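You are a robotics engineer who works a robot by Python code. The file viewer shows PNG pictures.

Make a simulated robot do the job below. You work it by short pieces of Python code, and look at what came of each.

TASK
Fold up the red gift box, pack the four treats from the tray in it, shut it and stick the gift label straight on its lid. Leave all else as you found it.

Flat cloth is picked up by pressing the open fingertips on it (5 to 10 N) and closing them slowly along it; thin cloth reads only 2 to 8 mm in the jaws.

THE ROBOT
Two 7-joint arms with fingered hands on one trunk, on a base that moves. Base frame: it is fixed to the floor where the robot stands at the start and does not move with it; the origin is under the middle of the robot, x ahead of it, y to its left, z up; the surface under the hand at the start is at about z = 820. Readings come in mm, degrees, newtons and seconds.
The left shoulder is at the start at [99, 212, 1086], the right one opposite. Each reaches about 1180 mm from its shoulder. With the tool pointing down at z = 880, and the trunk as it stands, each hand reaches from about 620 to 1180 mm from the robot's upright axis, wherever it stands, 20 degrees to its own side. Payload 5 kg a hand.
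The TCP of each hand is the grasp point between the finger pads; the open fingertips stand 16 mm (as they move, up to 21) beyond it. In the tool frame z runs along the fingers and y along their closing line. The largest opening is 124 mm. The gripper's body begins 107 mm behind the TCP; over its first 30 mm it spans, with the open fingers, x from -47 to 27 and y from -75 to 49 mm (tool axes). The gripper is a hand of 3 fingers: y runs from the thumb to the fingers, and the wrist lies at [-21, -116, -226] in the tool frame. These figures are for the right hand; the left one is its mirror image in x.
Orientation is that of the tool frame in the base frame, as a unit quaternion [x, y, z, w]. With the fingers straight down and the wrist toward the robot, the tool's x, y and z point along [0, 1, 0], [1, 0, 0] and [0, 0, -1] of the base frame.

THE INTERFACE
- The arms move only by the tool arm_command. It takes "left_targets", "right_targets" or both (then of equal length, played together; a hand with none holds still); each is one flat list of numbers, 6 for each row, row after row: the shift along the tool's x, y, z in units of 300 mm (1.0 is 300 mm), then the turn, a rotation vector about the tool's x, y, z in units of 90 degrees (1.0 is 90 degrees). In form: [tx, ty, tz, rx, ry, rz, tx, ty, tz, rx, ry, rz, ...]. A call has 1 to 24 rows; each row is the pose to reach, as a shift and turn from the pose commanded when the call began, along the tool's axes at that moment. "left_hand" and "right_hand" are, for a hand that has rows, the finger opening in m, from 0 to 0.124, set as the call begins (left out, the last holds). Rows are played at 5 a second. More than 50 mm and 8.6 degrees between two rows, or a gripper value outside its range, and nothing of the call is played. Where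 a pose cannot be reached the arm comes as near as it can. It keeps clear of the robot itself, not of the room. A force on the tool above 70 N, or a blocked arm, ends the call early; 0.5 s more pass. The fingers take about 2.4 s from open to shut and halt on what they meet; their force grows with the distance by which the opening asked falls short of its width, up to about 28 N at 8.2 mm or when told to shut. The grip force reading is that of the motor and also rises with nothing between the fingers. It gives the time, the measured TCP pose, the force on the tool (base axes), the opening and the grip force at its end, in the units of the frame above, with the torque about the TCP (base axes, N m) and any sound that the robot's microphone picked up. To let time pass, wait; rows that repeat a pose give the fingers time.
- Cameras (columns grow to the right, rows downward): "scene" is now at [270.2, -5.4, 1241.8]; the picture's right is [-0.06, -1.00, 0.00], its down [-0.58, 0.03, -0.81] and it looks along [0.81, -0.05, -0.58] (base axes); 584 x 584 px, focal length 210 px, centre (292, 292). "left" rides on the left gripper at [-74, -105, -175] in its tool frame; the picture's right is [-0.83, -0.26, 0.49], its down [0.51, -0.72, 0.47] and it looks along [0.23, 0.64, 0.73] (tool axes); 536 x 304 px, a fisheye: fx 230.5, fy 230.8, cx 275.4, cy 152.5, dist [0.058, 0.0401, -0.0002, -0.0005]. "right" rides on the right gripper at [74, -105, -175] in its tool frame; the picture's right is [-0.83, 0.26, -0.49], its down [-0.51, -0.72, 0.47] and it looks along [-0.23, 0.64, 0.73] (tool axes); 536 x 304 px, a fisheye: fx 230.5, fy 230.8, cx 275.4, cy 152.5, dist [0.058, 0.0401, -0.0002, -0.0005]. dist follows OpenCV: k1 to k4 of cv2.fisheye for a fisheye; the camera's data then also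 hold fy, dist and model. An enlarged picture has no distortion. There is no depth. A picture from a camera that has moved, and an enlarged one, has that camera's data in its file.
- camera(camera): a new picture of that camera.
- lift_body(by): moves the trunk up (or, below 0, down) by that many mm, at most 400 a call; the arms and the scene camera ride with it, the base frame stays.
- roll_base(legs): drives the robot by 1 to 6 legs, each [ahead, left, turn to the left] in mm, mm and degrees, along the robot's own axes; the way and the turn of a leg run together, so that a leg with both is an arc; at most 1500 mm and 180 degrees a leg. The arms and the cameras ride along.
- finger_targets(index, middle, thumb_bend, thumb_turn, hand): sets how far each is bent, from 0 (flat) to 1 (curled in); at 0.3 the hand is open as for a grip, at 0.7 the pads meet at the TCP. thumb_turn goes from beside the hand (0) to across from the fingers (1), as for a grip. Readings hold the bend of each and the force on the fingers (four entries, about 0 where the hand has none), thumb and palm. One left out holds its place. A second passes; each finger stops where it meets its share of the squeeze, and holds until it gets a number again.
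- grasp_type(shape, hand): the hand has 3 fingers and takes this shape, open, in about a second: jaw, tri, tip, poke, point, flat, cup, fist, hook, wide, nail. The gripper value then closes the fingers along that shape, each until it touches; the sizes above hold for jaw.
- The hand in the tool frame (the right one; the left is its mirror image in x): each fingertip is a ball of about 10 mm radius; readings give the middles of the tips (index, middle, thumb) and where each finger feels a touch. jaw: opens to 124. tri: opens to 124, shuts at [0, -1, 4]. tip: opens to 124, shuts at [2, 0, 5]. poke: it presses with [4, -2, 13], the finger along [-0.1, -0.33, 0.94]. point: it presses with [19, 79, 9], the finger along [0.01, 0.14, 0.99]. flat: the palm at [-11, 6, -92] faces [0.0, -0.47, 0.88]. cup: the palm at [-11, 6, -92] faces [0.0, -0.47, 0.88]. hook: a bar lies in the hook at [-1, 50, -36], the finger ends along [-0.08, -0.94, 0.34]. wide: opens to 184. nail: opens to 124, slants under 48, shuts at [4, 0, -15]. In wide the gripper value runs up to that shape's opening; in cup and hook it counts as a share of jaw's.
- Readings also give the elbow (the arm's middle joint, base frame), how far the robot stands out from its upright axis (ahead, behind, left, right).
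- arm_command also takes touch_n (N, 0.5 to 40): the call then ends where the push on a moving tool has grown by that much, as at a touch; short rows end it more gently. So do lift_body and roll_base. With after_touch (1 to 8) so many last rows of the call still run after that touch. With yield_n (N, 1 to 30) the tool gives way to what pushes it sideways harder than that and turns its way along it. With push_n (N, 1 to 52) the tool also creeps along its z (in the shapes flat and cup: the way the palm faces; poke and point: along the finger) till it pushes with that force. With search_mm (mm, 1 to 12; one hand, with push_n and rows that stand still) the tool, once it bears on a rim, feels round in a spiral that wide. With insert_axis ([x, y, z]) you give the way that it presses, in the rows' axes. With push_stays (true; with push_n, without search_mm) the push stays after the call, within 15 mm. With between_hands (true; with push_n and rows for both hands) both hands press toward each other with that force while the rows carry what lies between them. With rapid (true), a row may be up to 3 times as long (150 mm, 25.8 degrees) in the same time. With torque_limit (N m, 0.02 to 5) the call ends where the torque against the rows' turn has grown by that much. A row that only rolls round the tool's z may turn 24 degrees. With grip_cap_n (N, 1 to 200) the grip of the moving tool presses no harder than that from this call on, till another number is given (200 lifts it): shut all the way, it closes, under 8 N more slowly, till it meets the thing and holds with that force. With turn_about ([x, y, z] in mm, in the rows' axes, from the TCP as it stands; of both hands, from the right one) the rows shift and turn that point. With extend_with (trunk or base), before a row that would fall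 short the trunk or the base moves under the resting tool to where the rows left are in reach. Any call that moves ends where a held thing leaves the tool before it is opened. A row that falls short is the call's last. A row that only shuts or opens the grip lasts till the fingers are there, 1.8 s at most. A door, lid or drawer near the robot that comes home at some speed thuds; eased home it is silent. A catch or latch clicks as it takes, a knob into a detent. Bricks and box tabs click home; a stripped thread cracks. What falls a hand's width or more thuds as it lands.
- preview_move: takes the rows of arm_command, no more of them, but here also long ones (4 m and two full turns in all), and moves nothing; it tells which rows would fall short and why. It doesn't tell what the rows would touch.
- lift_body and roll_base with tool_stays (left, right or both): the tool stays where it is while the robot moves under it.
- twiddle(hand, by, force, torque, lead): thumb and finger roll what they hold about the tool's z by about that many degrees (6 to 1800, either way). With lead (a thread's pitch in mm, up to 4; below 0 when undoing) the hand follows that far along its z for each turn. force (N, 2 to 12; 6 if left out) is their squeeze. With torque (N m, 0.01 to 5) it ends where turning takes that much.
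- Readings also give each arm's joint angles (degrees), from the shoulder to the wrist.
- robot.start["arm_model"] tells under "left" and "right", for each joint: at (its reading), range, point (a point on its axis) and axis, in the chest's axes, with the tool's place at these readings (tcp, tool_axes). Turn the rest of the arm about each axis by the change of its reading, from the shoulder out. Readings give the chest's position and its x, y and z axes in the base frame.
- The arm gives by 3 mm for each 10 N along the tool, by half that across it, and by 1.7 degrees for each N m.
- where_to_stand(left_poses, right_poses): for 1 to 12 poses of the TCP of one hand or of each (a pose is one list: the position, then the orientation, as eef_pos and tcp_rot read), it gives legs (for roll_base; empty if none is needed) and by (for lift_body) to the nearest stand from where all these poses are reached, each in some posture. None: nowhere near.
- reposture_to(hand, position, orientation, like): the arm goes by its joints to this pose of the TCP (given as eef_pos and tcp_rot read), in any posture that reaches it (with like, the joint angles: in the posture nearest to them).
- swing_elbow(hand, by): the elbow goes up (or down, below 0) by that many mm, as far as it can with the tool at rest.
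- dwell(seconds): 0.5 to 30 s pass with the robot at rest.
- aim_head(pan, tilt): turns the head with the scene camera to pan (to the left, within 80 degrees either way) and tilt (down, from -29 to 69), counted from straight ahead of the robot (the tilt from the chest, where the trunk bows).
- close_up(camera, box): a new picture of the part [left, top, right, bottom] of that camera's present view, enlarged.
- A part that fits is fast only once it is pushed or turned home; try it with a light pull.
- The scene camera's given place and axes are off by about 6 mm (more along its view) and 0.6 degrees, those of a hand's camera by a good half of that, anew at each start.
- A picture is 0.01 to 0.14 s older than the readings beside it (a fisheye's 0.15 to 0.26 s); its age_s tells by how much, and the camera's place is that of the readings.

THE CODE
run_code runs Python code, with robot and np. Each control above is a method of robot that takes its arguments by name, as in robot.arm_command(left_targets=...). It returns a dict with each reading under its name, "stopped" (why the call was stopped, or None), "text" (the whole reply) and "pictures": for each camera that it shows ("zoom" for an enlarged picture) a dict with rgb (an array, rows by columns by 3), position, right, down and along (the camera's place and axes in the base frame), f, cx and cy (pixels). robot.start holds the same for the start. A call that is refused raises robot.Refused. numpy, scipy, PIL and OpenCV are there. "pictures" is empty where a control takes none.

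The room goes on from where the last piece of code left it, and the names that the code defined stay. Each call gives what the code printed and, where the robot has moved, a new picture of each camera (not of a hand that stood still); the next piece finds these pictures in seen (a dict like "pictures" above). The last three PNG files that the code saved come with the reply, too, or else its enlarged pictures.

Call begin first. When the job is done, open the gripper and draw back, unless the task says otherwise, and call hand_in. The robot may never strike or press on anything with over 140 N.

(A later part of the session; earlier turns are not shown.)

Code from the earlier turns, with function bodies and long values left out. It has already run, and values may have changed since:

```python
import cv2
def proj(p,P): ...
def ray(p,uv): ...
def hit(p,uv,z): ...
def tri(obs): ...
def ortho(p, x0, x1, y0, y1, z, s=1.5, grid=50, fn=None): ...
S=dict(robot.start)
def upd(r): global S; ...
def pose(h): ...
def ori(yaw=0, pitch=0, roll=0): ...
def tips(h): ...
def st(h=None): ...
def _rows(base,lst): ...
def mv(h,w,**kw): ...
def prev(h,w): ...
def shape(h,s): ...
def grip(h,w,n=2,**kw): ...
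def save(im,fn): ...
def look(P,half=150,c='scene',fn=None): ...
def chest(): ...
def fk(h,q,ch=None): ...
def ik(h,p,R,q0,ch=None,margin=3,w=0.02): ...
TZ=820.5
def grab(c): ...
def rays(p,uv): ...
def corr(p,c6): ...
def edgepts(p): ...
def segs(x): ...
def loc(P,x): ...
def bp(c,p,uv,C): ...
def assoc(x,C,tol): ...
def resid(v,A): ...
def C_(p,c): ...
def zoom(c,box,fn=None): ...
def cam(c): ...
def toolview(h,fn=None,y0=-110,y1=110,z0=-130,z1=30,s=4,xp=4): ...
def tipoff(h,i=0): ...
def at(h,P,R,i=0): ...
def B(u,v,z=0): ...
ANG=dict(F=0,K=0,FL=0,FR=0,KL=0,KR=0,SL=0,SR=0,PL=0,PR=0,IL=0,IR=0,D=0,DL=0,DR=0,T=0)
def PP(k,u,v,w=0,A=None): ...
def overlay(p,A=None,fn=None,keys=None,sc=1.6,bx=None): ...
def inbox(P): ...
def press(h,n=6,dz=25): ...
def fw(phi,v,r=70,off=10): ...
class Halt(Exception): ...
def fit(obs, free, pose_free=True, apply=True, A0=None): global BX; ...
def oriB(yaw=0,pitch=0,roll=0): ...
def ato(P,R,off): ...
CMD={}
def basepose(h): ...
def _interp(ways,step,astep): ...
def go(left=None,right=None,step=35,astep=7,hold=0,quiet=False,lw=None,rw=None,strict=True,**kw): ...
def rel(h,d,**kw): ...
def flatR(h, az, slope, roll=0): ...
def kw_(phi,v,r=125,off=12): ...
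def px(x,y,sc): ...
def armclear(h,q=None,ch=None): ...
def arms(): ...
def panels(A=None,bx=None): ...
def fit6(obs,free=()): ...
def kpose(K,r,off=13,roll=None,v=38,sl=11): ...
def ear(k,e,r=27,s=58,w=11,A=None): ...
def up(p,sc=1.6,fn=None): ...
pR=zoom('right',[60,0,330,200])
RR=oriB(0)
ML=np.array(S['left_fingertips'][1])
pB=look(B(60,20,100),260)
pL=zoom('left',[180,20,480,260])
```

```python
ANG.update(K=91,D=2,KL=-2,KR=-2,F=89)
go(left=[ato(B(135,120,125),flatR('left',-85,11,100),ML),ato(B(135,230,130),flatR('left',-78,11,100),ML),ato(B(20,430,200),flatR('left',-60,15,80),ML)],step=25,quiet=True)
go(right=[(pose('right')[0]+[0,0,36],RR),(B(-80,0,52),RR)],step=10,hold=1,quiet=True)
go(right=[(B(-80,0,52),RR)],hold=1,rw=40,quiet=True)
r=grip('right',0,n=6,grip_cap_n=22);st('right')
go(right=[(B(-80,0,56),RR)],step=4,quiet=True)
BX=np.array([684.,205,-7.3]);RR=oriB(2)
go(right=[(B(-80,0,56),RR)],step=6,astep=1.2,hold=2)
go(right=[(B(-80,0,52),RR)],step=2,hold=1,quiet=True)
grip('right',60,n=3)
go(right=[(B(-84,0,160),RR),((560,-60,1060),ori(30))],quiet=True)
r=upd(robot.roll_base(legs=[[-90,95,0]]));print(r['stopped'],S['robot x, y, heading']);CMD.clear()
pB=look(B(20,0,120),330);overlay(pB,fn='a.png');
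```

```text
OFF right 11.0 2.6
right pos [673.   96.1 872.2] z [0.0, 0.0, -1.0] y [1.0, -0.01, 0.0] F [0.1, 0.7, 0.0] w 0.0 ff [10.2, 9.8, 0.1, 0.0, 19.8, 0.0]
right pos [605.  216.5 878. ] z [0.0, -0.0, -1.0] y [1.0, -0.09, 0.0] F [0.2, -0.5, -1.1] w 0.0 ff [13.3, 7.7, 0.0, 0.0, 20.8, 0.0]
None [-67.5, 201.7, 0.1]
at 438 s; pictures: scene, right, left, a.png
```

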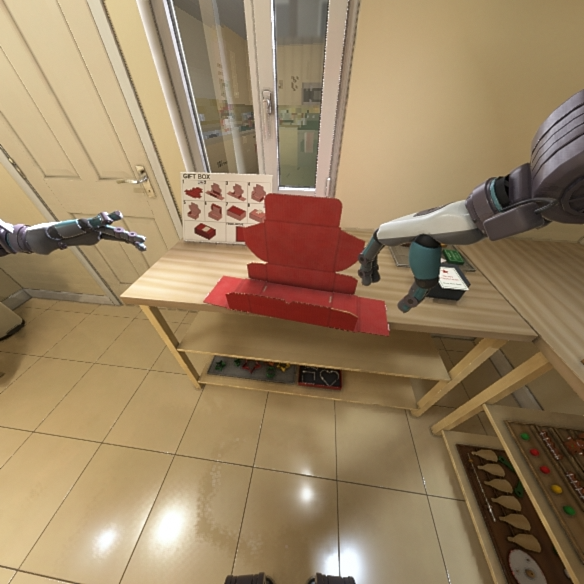

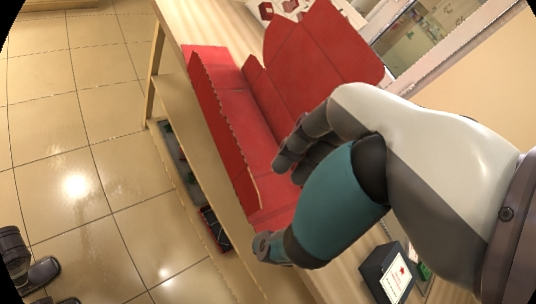

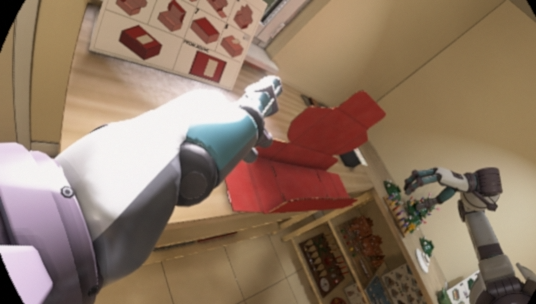

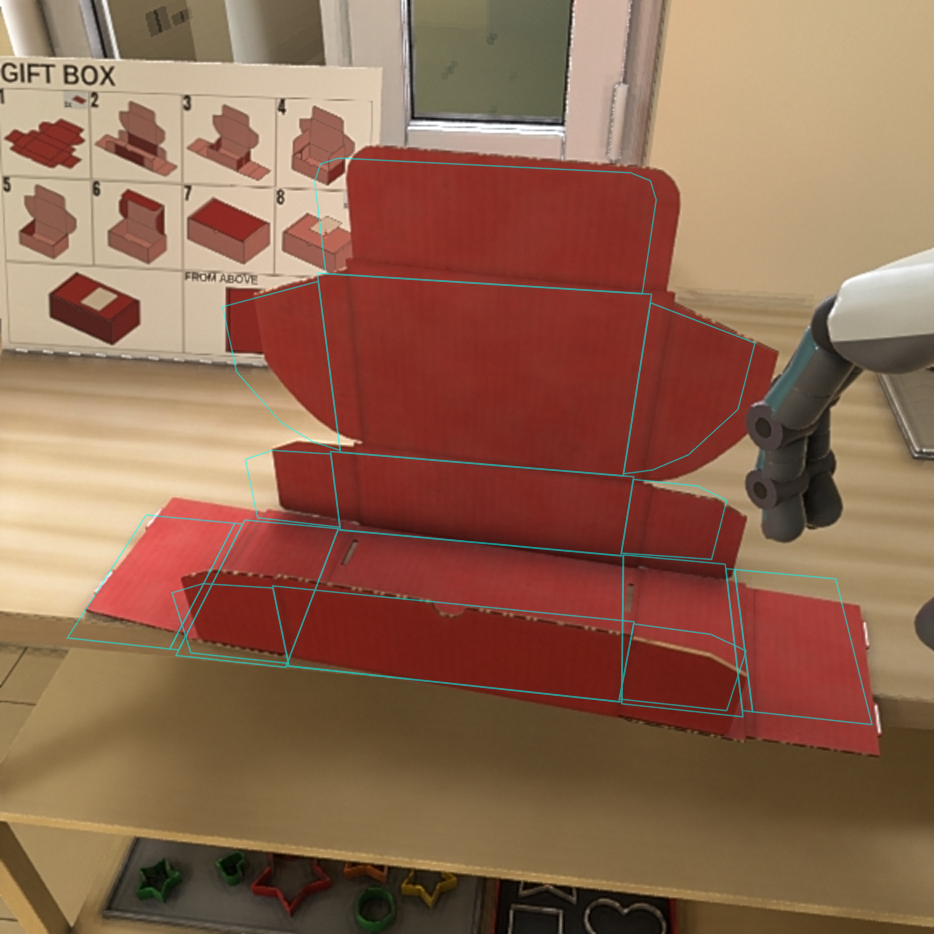

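```python
fit([(pB,1.6,[('IL',74,291,173,498),('IL',-74,291,86,609),('IR',74,-291,859,605),('IR',-74,-291,879,755),('DL',281,183,254,293),('DR',281,-183,778,352),('KL',143,192.5,273,450),('KR',143,-192.5,746,517),('FL',-143,192.5,181,578),('FR',-143,-192.5,748,676),('B',41.5,115.5,350,552),('F',-148.5,0,448,617)])],['K','F','KL','KR'])
overlay(pB,fn='a.png')
pE=look(B(-50,0,0),420);ortho(pE,480,900,-200,620,TZ,1.15,fn='b.png');
```

```text
BX [682.1 197.6 -12.7] {'K': 88.7, 'F': 86.1, 'KL': -1.4, 'KR': -0.8} res [1.2 2.3 0.8 1.1 0.1 0.2 2.6 1.1 0.3 0.7 1.  0.9]
at 438 s; pictures: a.png, b.png
```

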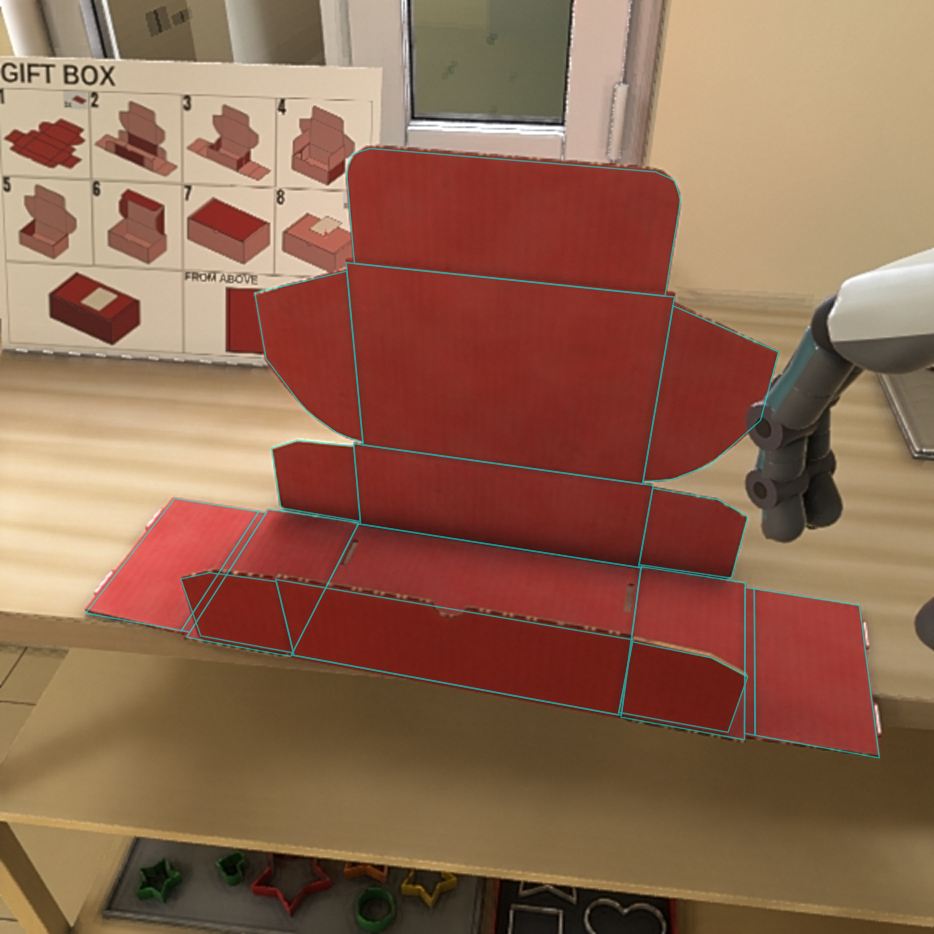

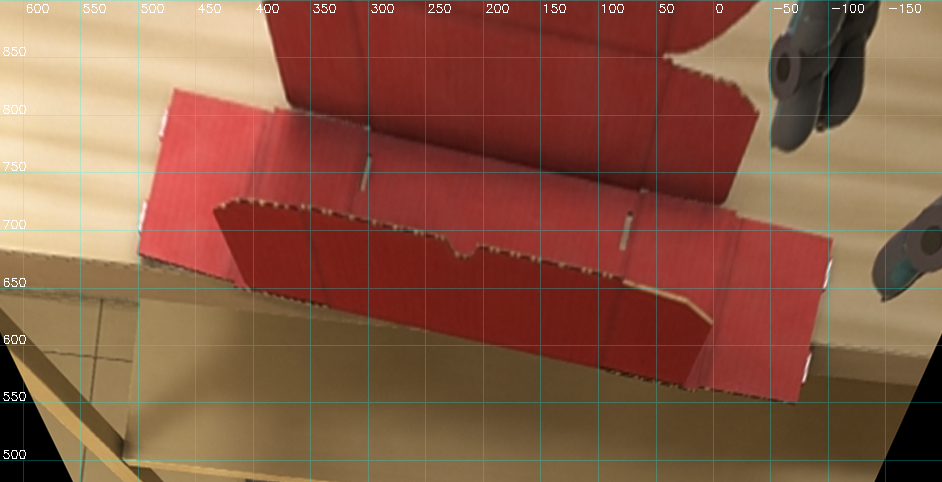

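```python
def pointer(h,b=0.1):
    shape(h,'fist');grip(h,0,n=3)
    upd(robot.finger_targets(middle=b,hand=h));upd(robot.dwell(seconds=0.6))
    print(h,S[h+'_fingertips'],S[h+'_bend']);return np.array(S[h+'_fingertips'][1])
def hold_base(h,u=5,v=20,w=100,n=16,via=None):
    sg=1 if h=='left' else -1
    R=oriB(-90*sg,1.5)
    kw={'lw':w} if h=='left' else {'rw':w}
    mv(h,(via or [])+[(B(u-15,v*sg,150),R),(B(u,v*sg,32),R)],hold=2,quiet=True,**kw)
    press(h,n)
go(left=[((560,520,1040),flatR('left',-70,30,30))],quiet=True)
shape('left','jaw')
go(left=[((600,380,1040),oriB(-80))],quiet=True)
MR=pointer('right',0.12)
RR=flatR('right',88,24,65)
go(right=[ato(B(60,-270,140),RR,MR)]);arms()
look(tips('right')[1]+[0,-90,30],170,fn='a.png');
```

```text
right [[9.3, -6.7, -69.0], [-14.3, 8.9, -28.4], [26.0, 20.9, -22.6]] [1.0, 0.79, 0.85, 0.82]
right pos [654.4 -60.5 957.7] z [-0.58, 0.59, -0.56] y [0.75, 0.66, -0.08] F [0.5, -0.2, -0.3] w 41.7 ff [0.1, 0.1, 0.0, 0.0, 0.1, 0.1]
left q [99.5, 48.7, -46.6, 104.0, 106.2, -90.7, -38.4] elbow [336.7, 754.8, 1061.6] clear table/disp (322, 776)
right q [106.6, 59.9, -78.6, 81.1, 142.4, -71.2, -10.6] elbow [282.5, -403.4, 1103.8] clear table/disp (182, 128)
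at 451 s; pictures: scene, right, left, a.png
```

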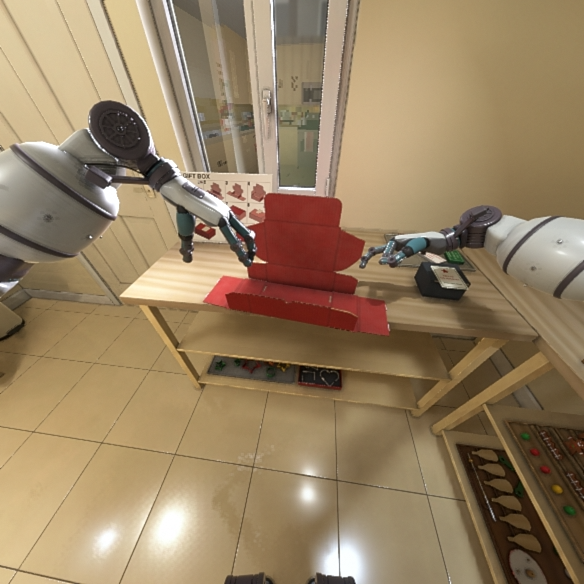

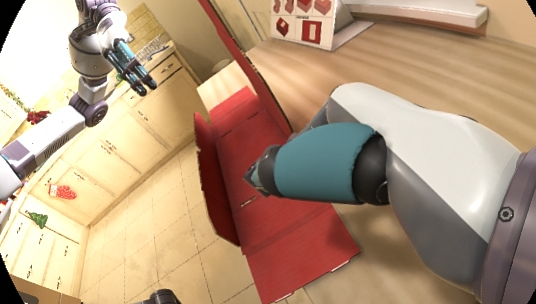

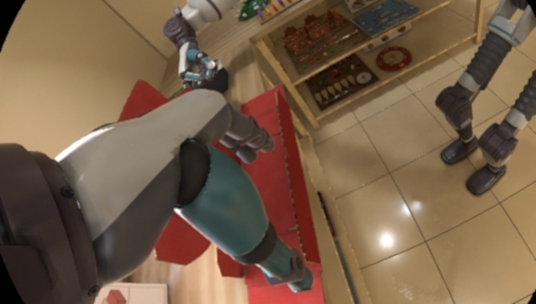

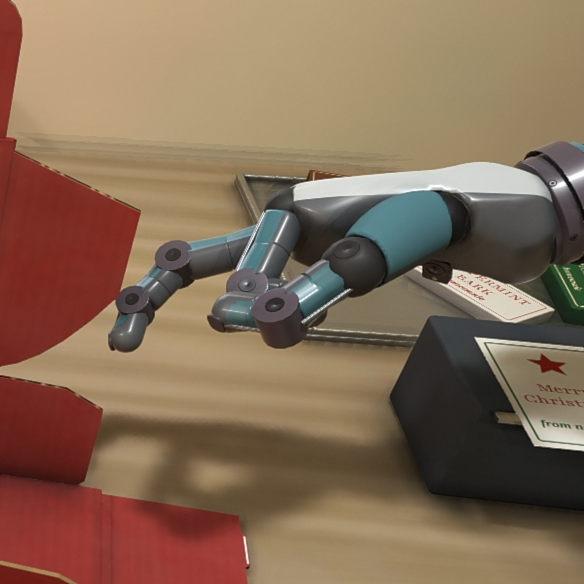

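```python
upd(robot.finger_targets(middle=0.12,hand='right'));upd(robot.dwell(seconds=1.5));print(S['right_fingertips'],S['right_bend'])
MR=np.array(S['right_fingertips'][1])
print(inbox(tips('right')))
go(right=[ato(B(100,-235,110),RR,MR)],quiet=True)
hold_base('left');arms()
go(right=[ato(B(104,-215,27),RR,MR)],step=15,hold=1);arms();print(inbox(tips('right')),inbox(tips('left')))
overlay(look(B(40,-150,50),200),fn='a.png');
```

```text
[[9.0, -7.1, -69.8], [-14.9, 110.1, -6.5], [24.5, 21.2, -22.4]] [1.0, 0.12, 1.0, 0.63]
[[  71.4 -292.4  183.4]
 [ 105.9 -178.8  118.5]
 [  48.6 -242.3  167.4]]
left pos [691.3 215.2 837.9] z [0.01, -0.02, -1.0] y [-0.22, -0.97, 0.02] F [0.7, 0.3, 15.5] w 98.9 ff [0.0, 5.5, 0.1, 0.1, 10.7, 0.0]
tip in box frame [ -4.1 -40.1  13.3]
left q [93.0, 27.8, -57.4, 83.7, 93.5, -81.7, -56.4] elbow [408.7, 614.1, 973.0] clear table/disp (136, 544)
right q [105.2, 63.5, -78.4, 79.6, 143.8, -75.1, -14.8] elbow [254.6, -421.7, 1105.0] clear table/disp (177, 120)
right pos [645.9 -96.3 865.8] z [-0.58, 0.59, -0.55] y [0.75, 0.66, -0.08] F [0.2, 0.6, -0.9] w 41.8 ff [0.1, 0.0, 0.0, 0.0, 0.1, 0.0]
left q [93.2, 27.7, -57.6, 83.7, 93.3, -81.9, -56.1] elbow [410.7, 610.5, 975.3] clear table/disp (137, 542)
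right q [99.5, 59.6, -79.1, 75.9, 143.4, -71.4, -20.1] elbow [274.1, -402.7, 1070.5] clear table/disp (106, 36)
[[  70.2 -328.4   92.1]
 [ 104.3 -214.5   27.3]
 [  47.3 -278.3   76.2]] [[ -3.4 -38.7  13.8]
 [ 19.3 -37.6  13.6]
 [  5.   78.9  12.7]]
at 464 s; pictures: scene, right, left, a.png
```

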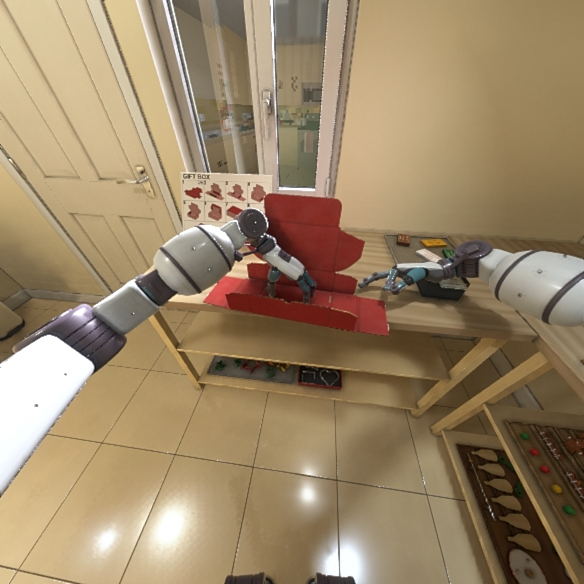

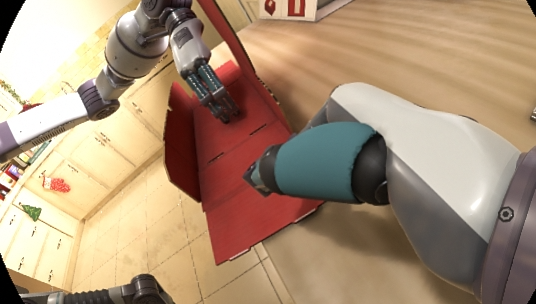

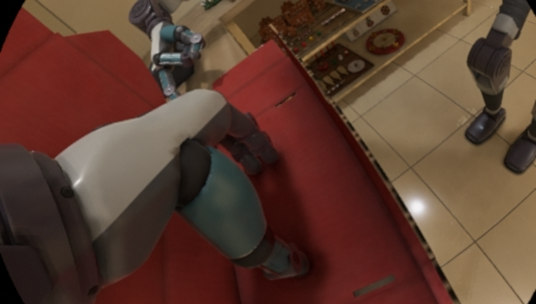

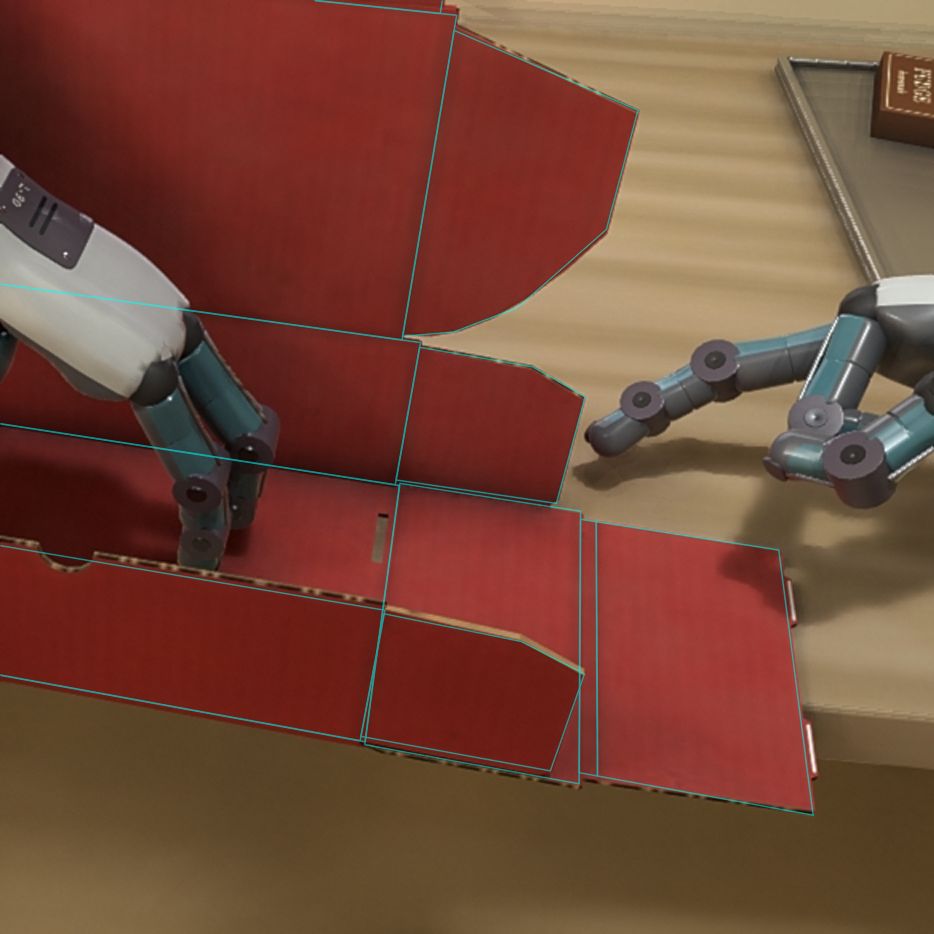

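```python
RR=flatR('right',86,24,65)
go(right=[ato(ear('KR',e,22,54,-13),RR,MR) for e in (-8,10,25,40,55,70,85,100,112,122)],step=6,hold=3);st('left')
print(inbox(tips('right')[1]),S['right_touch'],S.get('right_mean force'))
overlay(look(B(40,-110,50),150),{'KR':122},fn='a.png')
go(right=[ato(ear('KR',e,22,54,-13),RR,MR) for e in (108,95,80)]+[ato(B(25,-175,30),RR,MR)],step=8,hold=2,quiet=True)
overlay(look(B(40,-110,50),150),{'KR':90},fn='b.png');
```

```text
right pos [592.1  33.1 862.3] z [-0.56, 0.61, -0.55] y [0.77, 0.63, -0.09] F [0.0, -0.6, 0.2] w 41.8 ff [0.1, 0.7, 0.1, 0.0, 0.0, 0.1]
left pos [691.  214.8 838. ] z [0.01, -0.01, -1.0] y [-0.22, -0.98, 0.01] F [-0.1, -1.0, 16.2] w 97.4 ff [0.0, 3.0, 0.0, 0.0, 12.7, 0.1]
[  20.8 -104.7   24.2] [None, [-6.2, 114.6, 2.8], None] [-0.42, -0.47, -0.23]
at 475 s; pictures: scene, right, a.png, b.png
```

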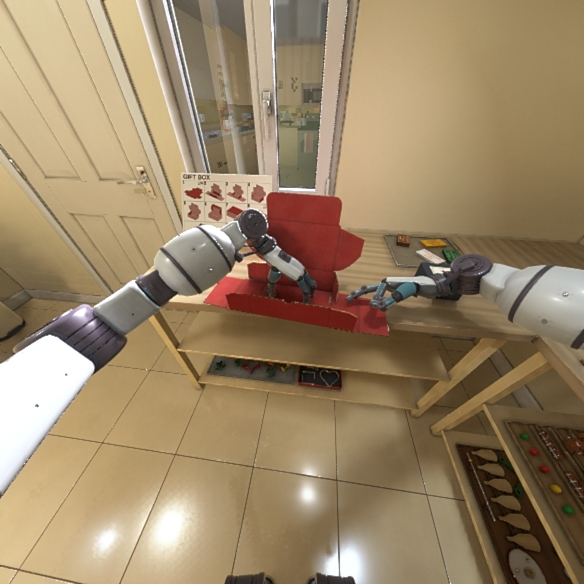

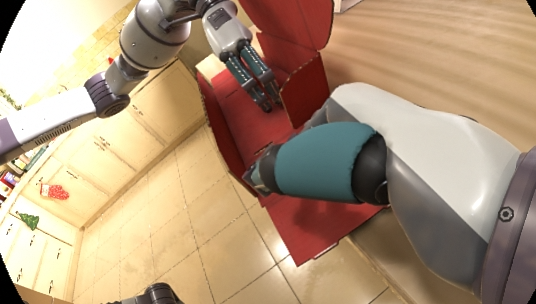

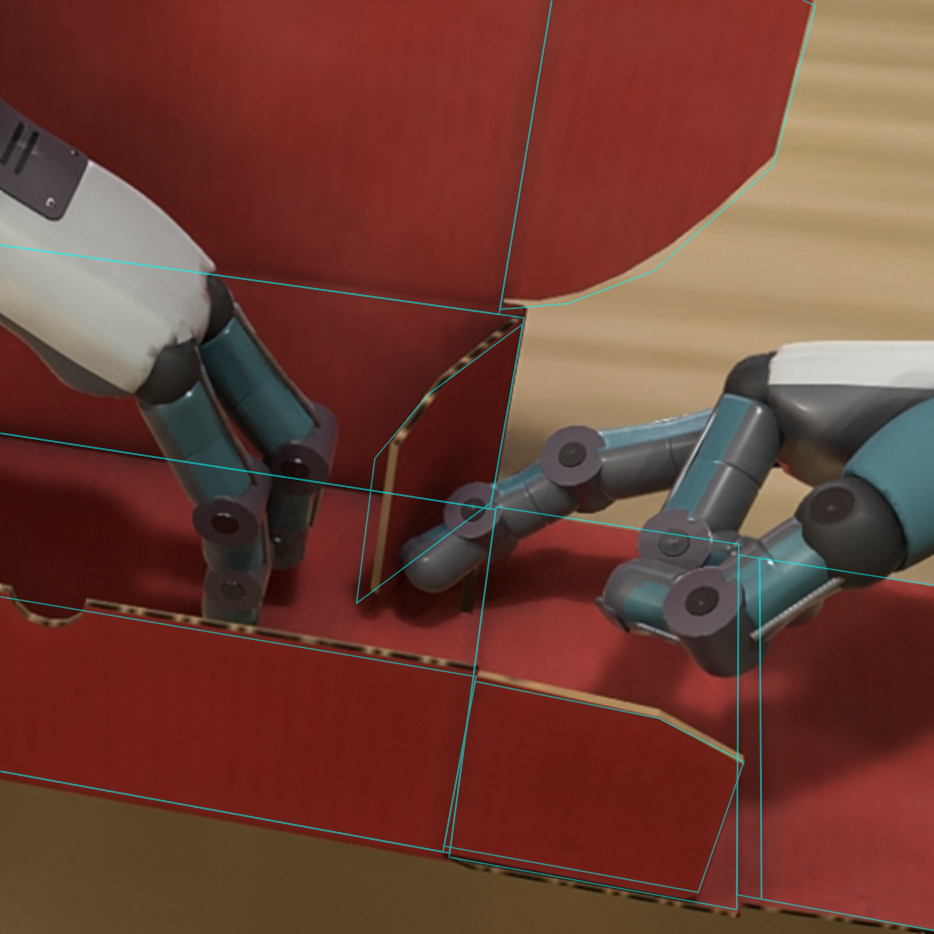

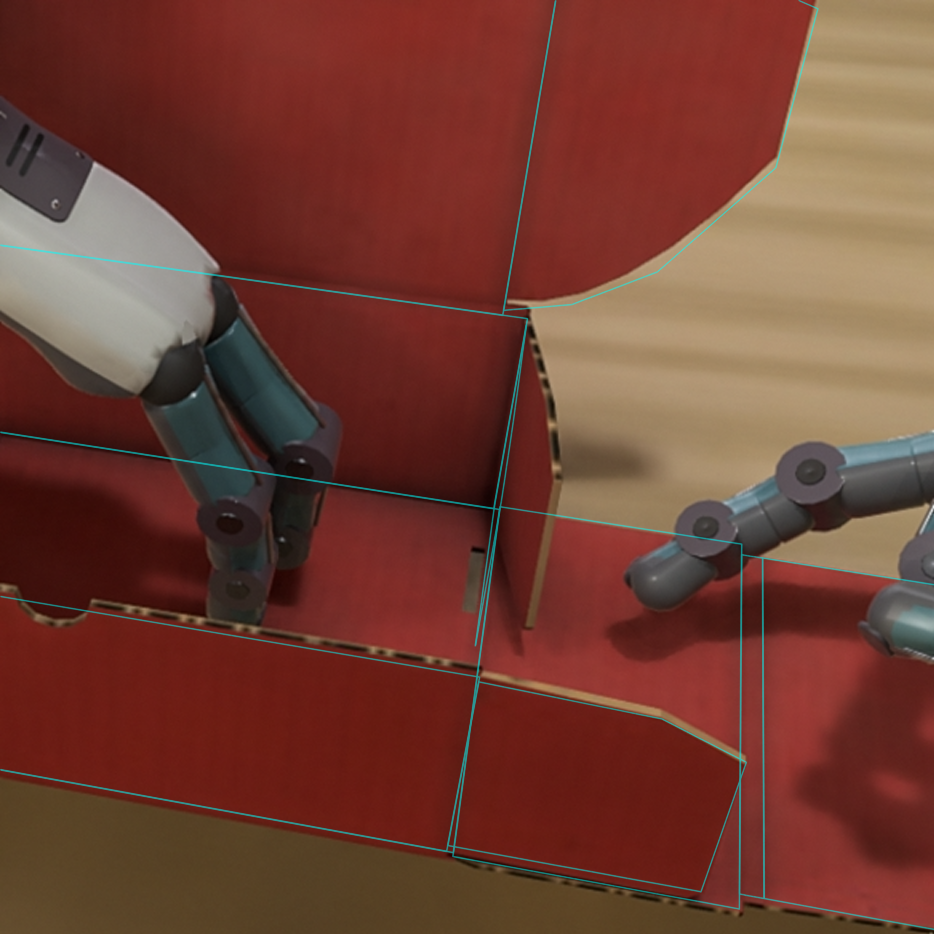

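```python
go(right=[ato(ear('KR',e,22,54,-13),RR,MR) for e in (80,100,112,124,135)],step=7,hold=3);st('left')
go(right=[ato(ear('KR',e,22,54,-13),RR,MR) for e in (120,105,90)]+[ato(B(25,-175,30),RR,MR)],step=8,hold=2,quiet=True)
overlay(look(B(40,-110,50),150),{'KR':90},fn='a.png')
R1=flatR('right',55,24,65)
go(right=[ato(B(10,-225,60),RR,MR),ato(B(-40,-235,120),flatR('right',72,24,65),MR),ato(B(-108,-215,110),R1,MR),ato(B(-104,-175,26),R1,MR)],step=22,hold=2);arms()
print(inbox(tips('right')))
overlay(look(B(-60,-130,50),180),{'KR':90},fn='b.png');
```

```text
right pos [599.3  43.9 863.9] z [-0.56, 0.61, -0.56] y [0.77, 0.63, -0.08] F [0.0, -0.5, 0.3] w 41.8 ff [0.0, 0.8, 0.0, 0.1, 0.1, 0.0]
left pos [690.9 214.7 838. ] z [0.01, -0.01, -1.0] y [-0.22, -0.98, 0.01] F [0.3, -1.2, 16.9] w 97.5 ff [0.0, 3.1, 0.0, 0.0, 12.7, 0.1]
right pos [430.8  45.7 864. ] z [-0.17, 0.81, -0.56] y [0.99, 0.15, -0.08] F [-0.7, -0.6, 0.0] w 41.8 ff [0.0, 0.0, 0.1, 0.0, 0.0, 0.0]
left q [93.0, 27.7, -57.6, 83.7, 93.3, -81.8, -56.3] elbow [409.4, 611.0, 972.8] clear table/disp (138, 542)
right q [84.5, 85.1, -81.4, 135.1, 86.0, -12.9, 51.0] elbow [83.7, -482.5, 1128.7] clear table/disp (227, 282)
[[-195.6 -253.8   90.4]
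 [-110.7 -175.    26.1]
 [-187.8 -199.3   74.4]]
at 486 s; pictures: scene, right, a.png, b.png
```

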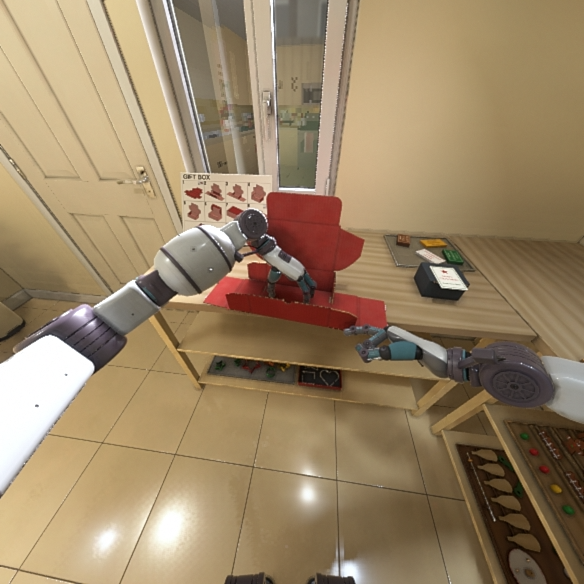

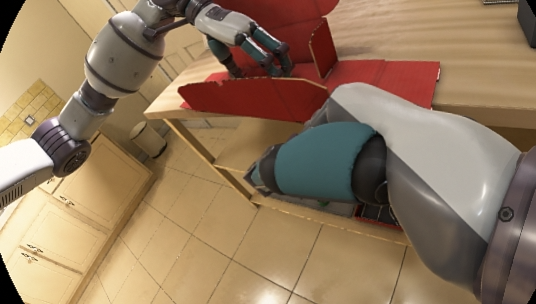

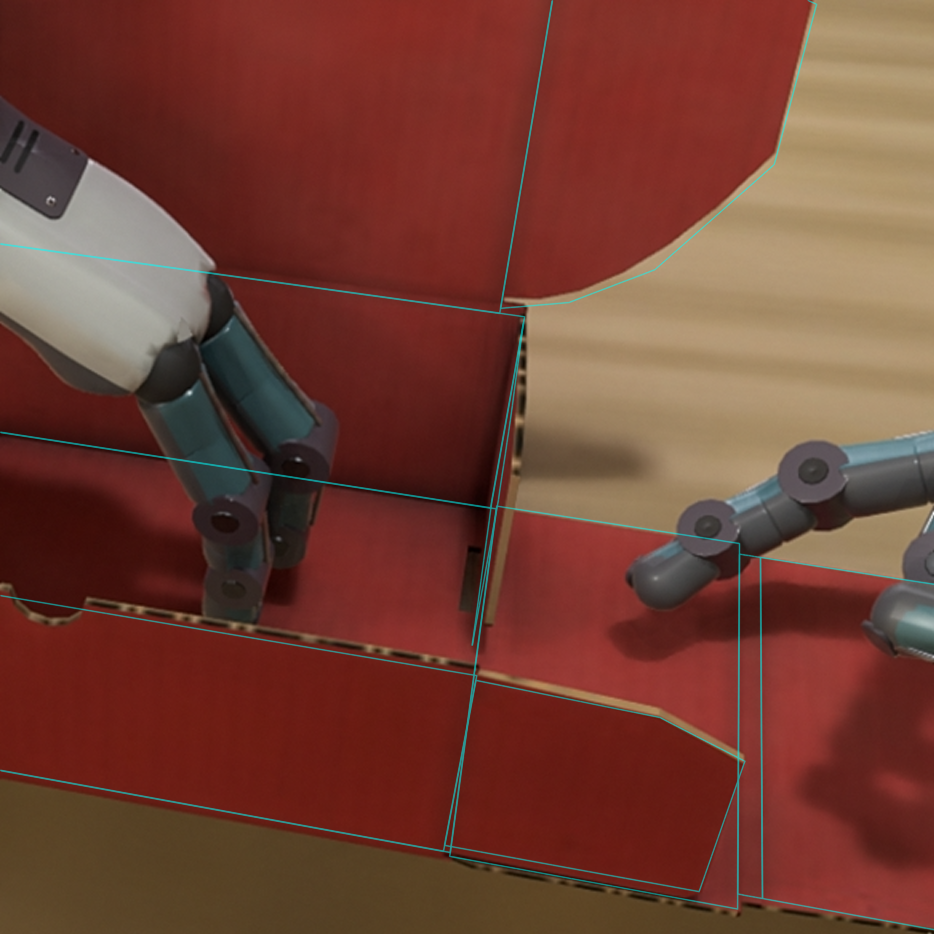

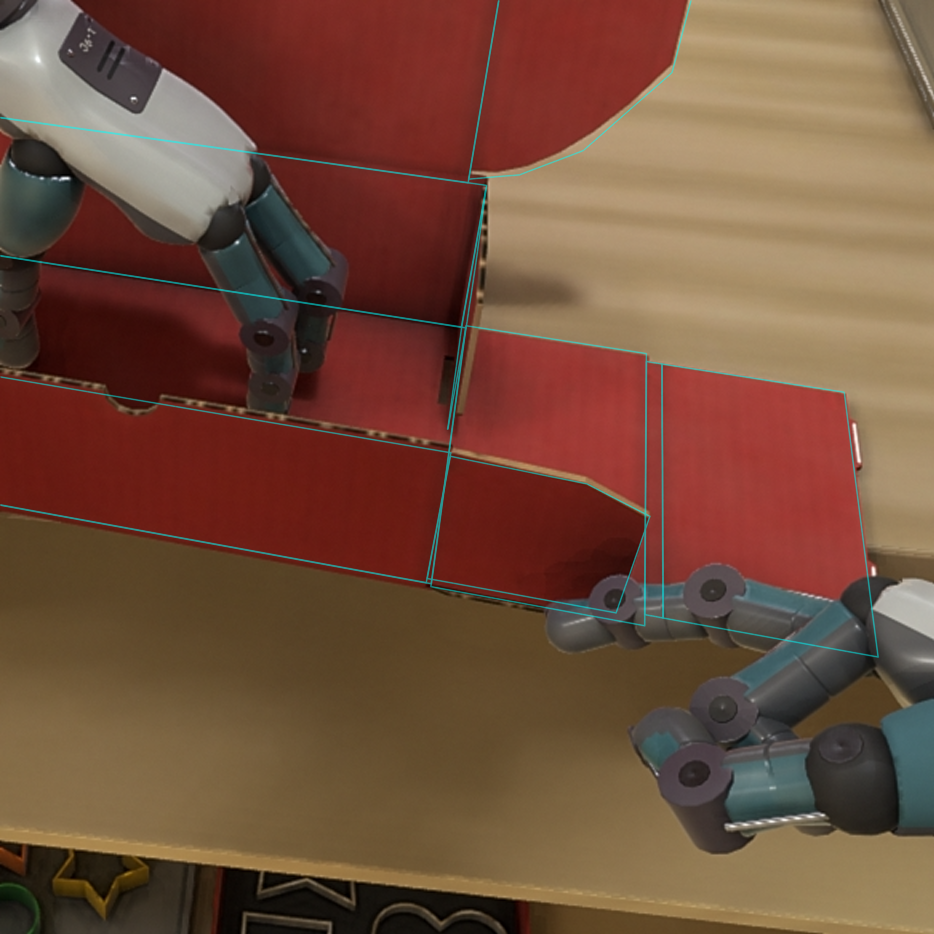

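```python
ANG['KR']=88
rel('right',(-18,0,0),step=10,quiet=True)
upd(robot.finger_targets(middle=0.04,hand='right'));upd(robot.dwell(seconds=0.7));print(S['right_fingertips'])
MR=np.array(S['right_fingertips'][1])
es=(-12,10,25,40,55,70,85,100,112,124,134)
go(right=[ato(ear('FR',e,22,54,-13),flatR('right',np.interp(e,[10,60,134],[55,70,98]),24,65),MR) for e in es],step=6,astep=4,hold=3);st('left')
print(inbox(tips('right')),S['right_touch'],S.get('right_mean force'))
overlay(look(B(-30,-110,50),150),{'FR':130},fn='a.png')
RR=flatR('right',90,24,65)
go(right=[ato(ear('FR',e,22,54,-13),RR,MR) for e in (118,105,90)]+[ato(B(-20,-200,35),RR,MR)],step=8,hold=2,quiet=True)
overlay(look(B(-30,-110,50),150),{'FR':90},fn='b.png');
overlay(zoom('right',[170,60,340,240]),{'FR':90},fn='c.png');
```

```text
[[9.0, -7.1, -69.8], [-15.1, 123.8, -17.3], [24.5, 21.2, -22.4]]
right pos [536.8  35.8 859.1] z [-0.68, 0.48, -0.56] y [0.62, 0.78, -0.08] F [0.6, -1.5, -0.6] w 41.8 ff [0.0, 1.0, 0.0, 0.0, 0.0, 0.0]
left pos [691.3 214.  838. ] z [0.01, -0.01, -1.0] y [-0.22, -0.98, 0.01] F [0.8, -0.7, 15.4] w 98.0 ff [0.0, 3.4, 0.0, 0.0, 12.5, 0.0]
[[ -60.1 -215.9   85.4]
 [ -33.9  -89.9   21.7]
 [ -91.3 -170.5   69.5]] [None, [-11.7, 133.2, -11.5], None] [0.49, -0.81, -0.11]
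at 500 s; pictures: scene, right, a.png, b.png, c.png
```

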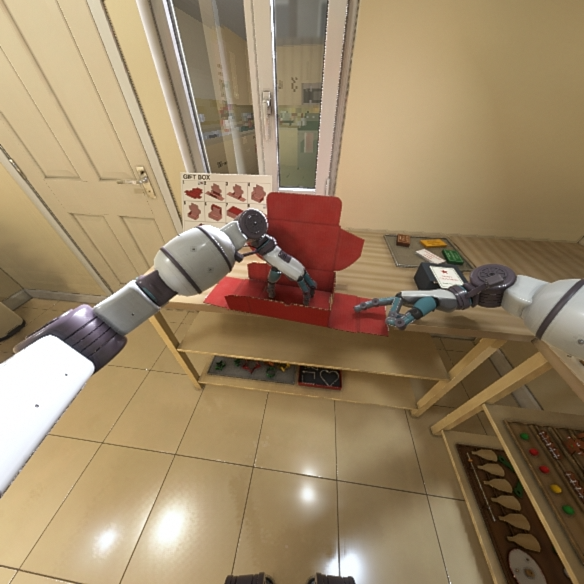

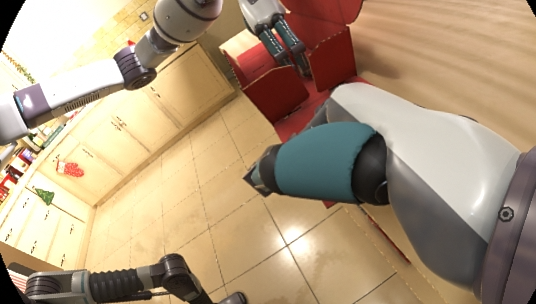

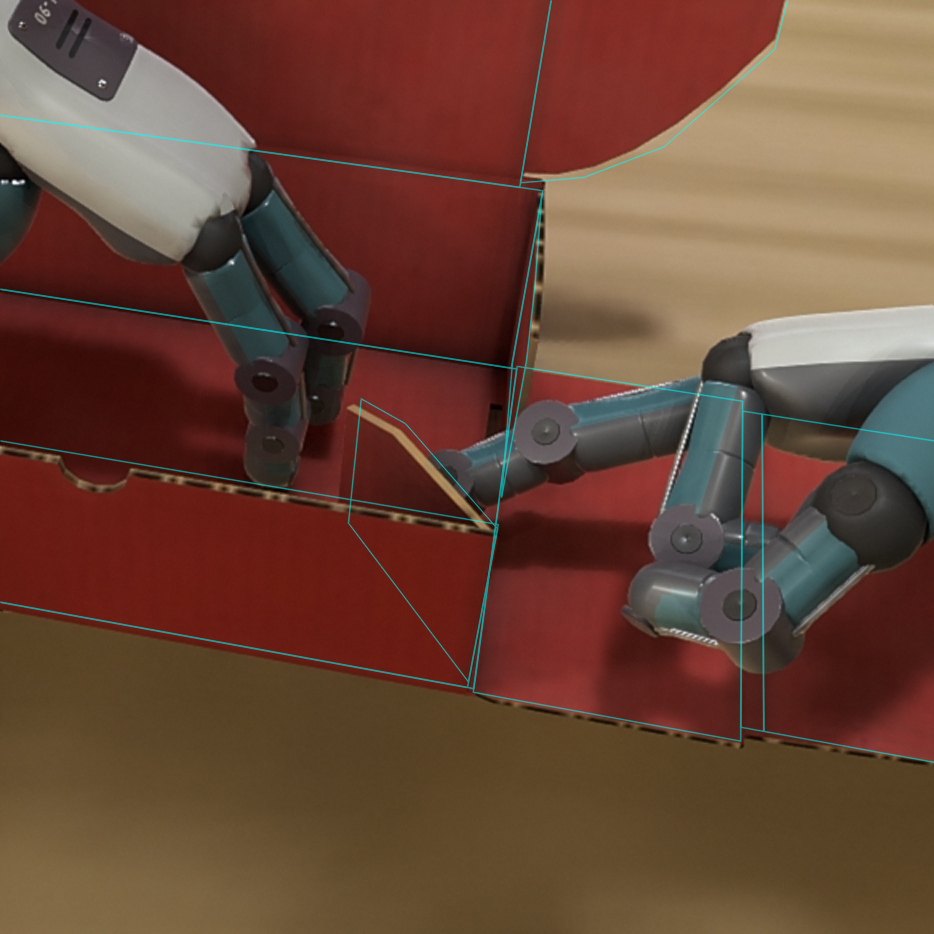

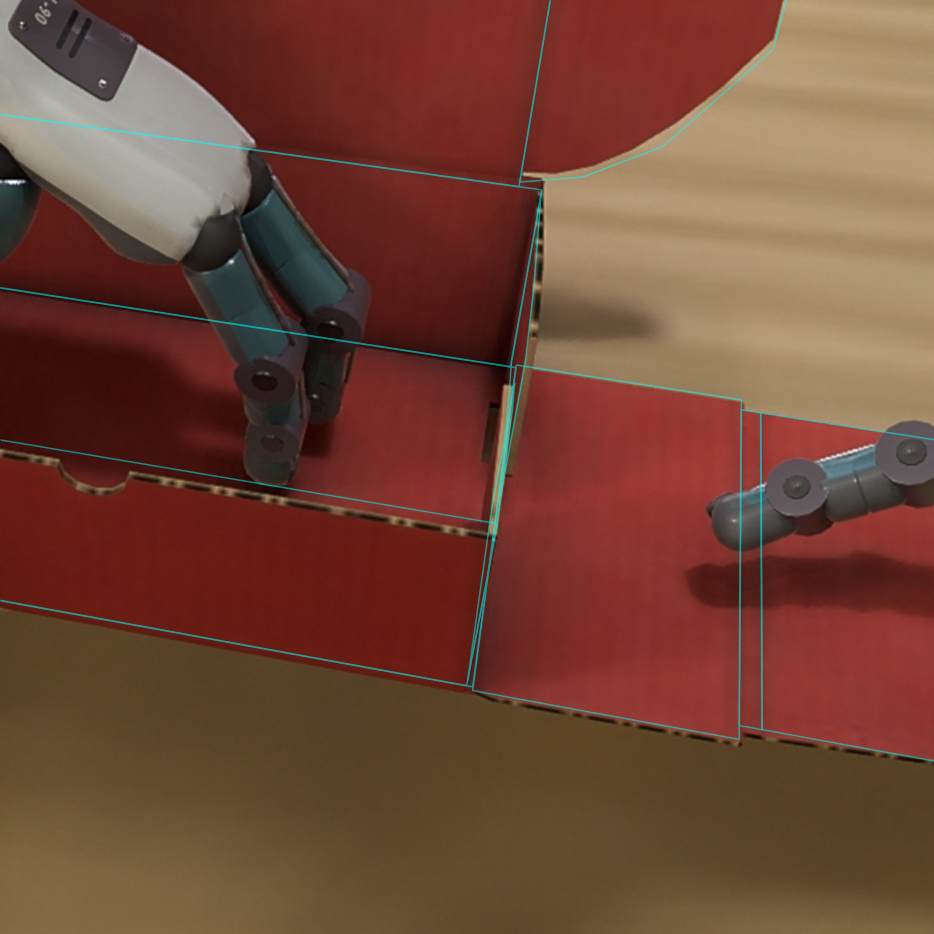

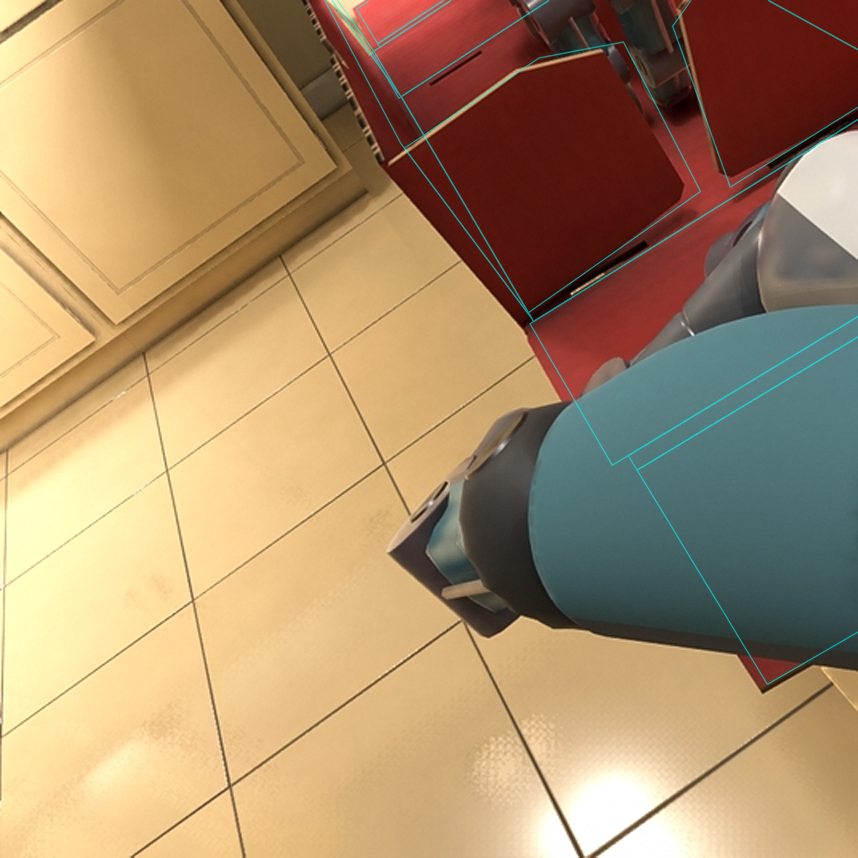

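```python
ANG.update(FR=91,F=84.5,K=87.5)
go(right=[ato(B(-40,-260,150),flatR('right',80,28,50),MR)],quiet=True)
go(left=[(pose('left')[0]+[0,0,130],oriB(-90))],quiet=True)
go(left=[(B(-110,300,200),oriB(-70))],right=[(B(-130,-250,220),oriB(70))],quiet=True)
shape('right','jaw')
def pointer(h,b=0.1):
    shape(h,'fist');grip(h,0,n=3)
    upd(robot.finger_targets(middle=b,hand=h));upd(robot.dwell(seconds=2.5))
    print(h,S[h+'_fingertips'],S[h+'_bend']);return np.array(S[h+'_fingertips'][1])
ML=pointer('left',0.14)
r=upd(robot.roll_base(legs=[[70,20,0]]));print(r['stopped'],S['robot x, y, heading']);CMD.clear()
RL=flatR('left',-84,24,65)
prev('left',[ato(B(100,240,110),RL,ML),ato(B(104,215,27),RL,ML),ato(B(20,100,27),RL,ML)])
pB=look(B(0,0,60),230);overlay(pB,fn='a.png');
```

```text
OFF left 10.1 1.3
left [[-8.6, -7.1, -69.5], [14.8, 79.1, -2.2], [-25.0, 21.9, -23.9]] [1.0, 0.27, 0.9, 0.65]
None [4.6, 223.3, 0.3]
every row is in reach
left fingertips at the last pose, as now bent (base frame): [[726.0, 382.0, 911.0], [739.0, 268.0, 845.0], [696.0, 337.0, 896.0]]
at 515 s; pictures: scene, right, left, a.png
```

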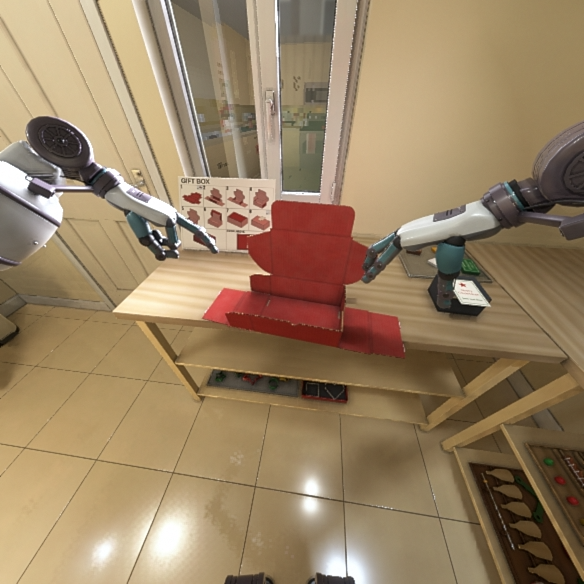

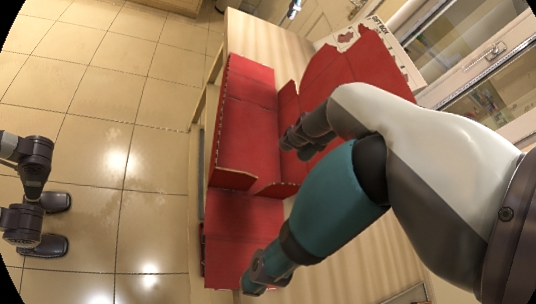

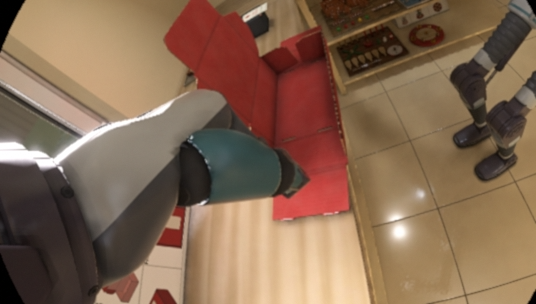

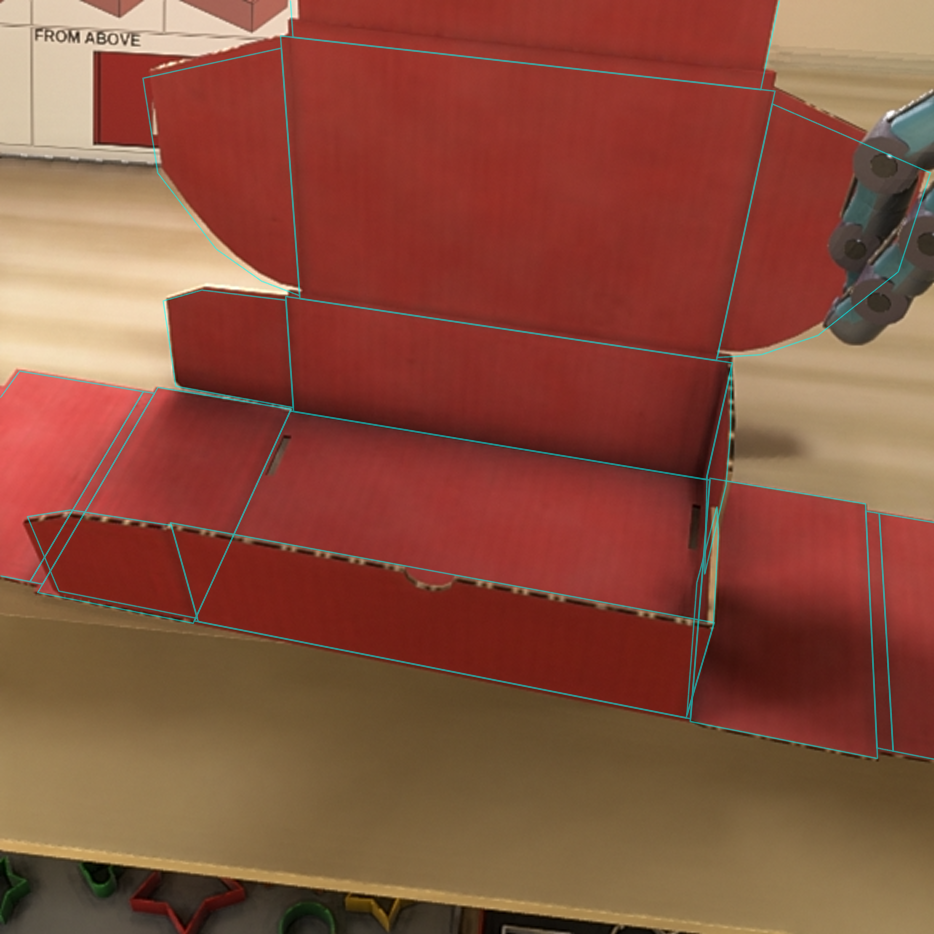

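```python
upd(robot.finger_targets(middle=0.14,hand='left'));upd(robot.dwell(seconds=0.6));print(S['left_fingertips'],S['left_bend'])
ML=np.array(S['left_fingertips'][1])
go(left=[ato(B(60,260,140),RL,ML),ato(B(104,235,100),RL,ML),ato(B(104,215,27),RL,ML)],hold=1,quiet=True)
hold_base('right',v=15);arms()
print(inbox(tips('left')))
go(left=[ato(ear('KL',e,22,54,-13),RL,ML) for e in (-8,10,25,40,55,70,85,100,112,124,134)],step=6,hold=3);st('right')
print(inbox(tips('left')[1]),S['left_touch'],S.get('left_mean force'))
overlay(look(B(40,110,50),150),{'KL':130},fn='a.png')
go(left=[ato(ear('KL',e,22,54,-13),RL,ML) for e in (120,105,90)]+[ato(B(25,185,30),RL,ML)],step=8,hold=2,quiet=True)
overlay(look(B(40,110,50),150),{'KL':90},fn='b.png');
```

```text
[[-8.6, -7.1, -69.5], [15.3, 106.1, -4.3], [-24.6, 20.7, -22.8]] [1.0, 0.14, 1.0, 0.64]
right pos [682.5 182.  837.5] z [0.01, 0.02, -1.0] y [0.22, 0.98, 0.02] F [-1.3, -0.2, 17.5] w 98.5 ff [0.0, 7.6, 0.0, 0.0, 10.0, 0.0]
tip in box frame [-5.1 44.2 12.3]
left q [94.3, 34.8, -53.3, 50.1, 119.8, -103.0, -25.0] elbow [458.9, 683.2, 1003.3] clear table/disp (89, 835)
right q [98.9, 45.3, -74.3, 107.7, 87.1, -57.7, -20.9] elbow [424.2, -305.4, 1040.6] clear table/disp (153, 156)
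[[ 65.4 321.9  94.4]
 [102.9 213.   28.4]
 [ 45.7 271.   79.3]]
left pos [675.5 366.9 865.7] z [-0.76, -0.34, -0.55] y [0.46, -0.89, -0.08] F [-0.8, 0.2, 0.7] w 41.5 ff [0.0, 1.5, 0.0, 0.0, 0.0, 0.0]
right pos [683.1 181.7 837.6] z [0.01, 0.01, -1.0] y [0.22, 0.98, 0.01] F [-0.4, -0.8, 15.1] w 98.3 ff [0.0, 4.7, 0.1, 0.0, 10.7, 0.0]
[39.5 94.1 21.6] [None, [23.7, 116.8, -9.4], None] [-0.57, 0.79, 0.29]
at 540 s; pictures: scene, right, left, a.png, b.png
```

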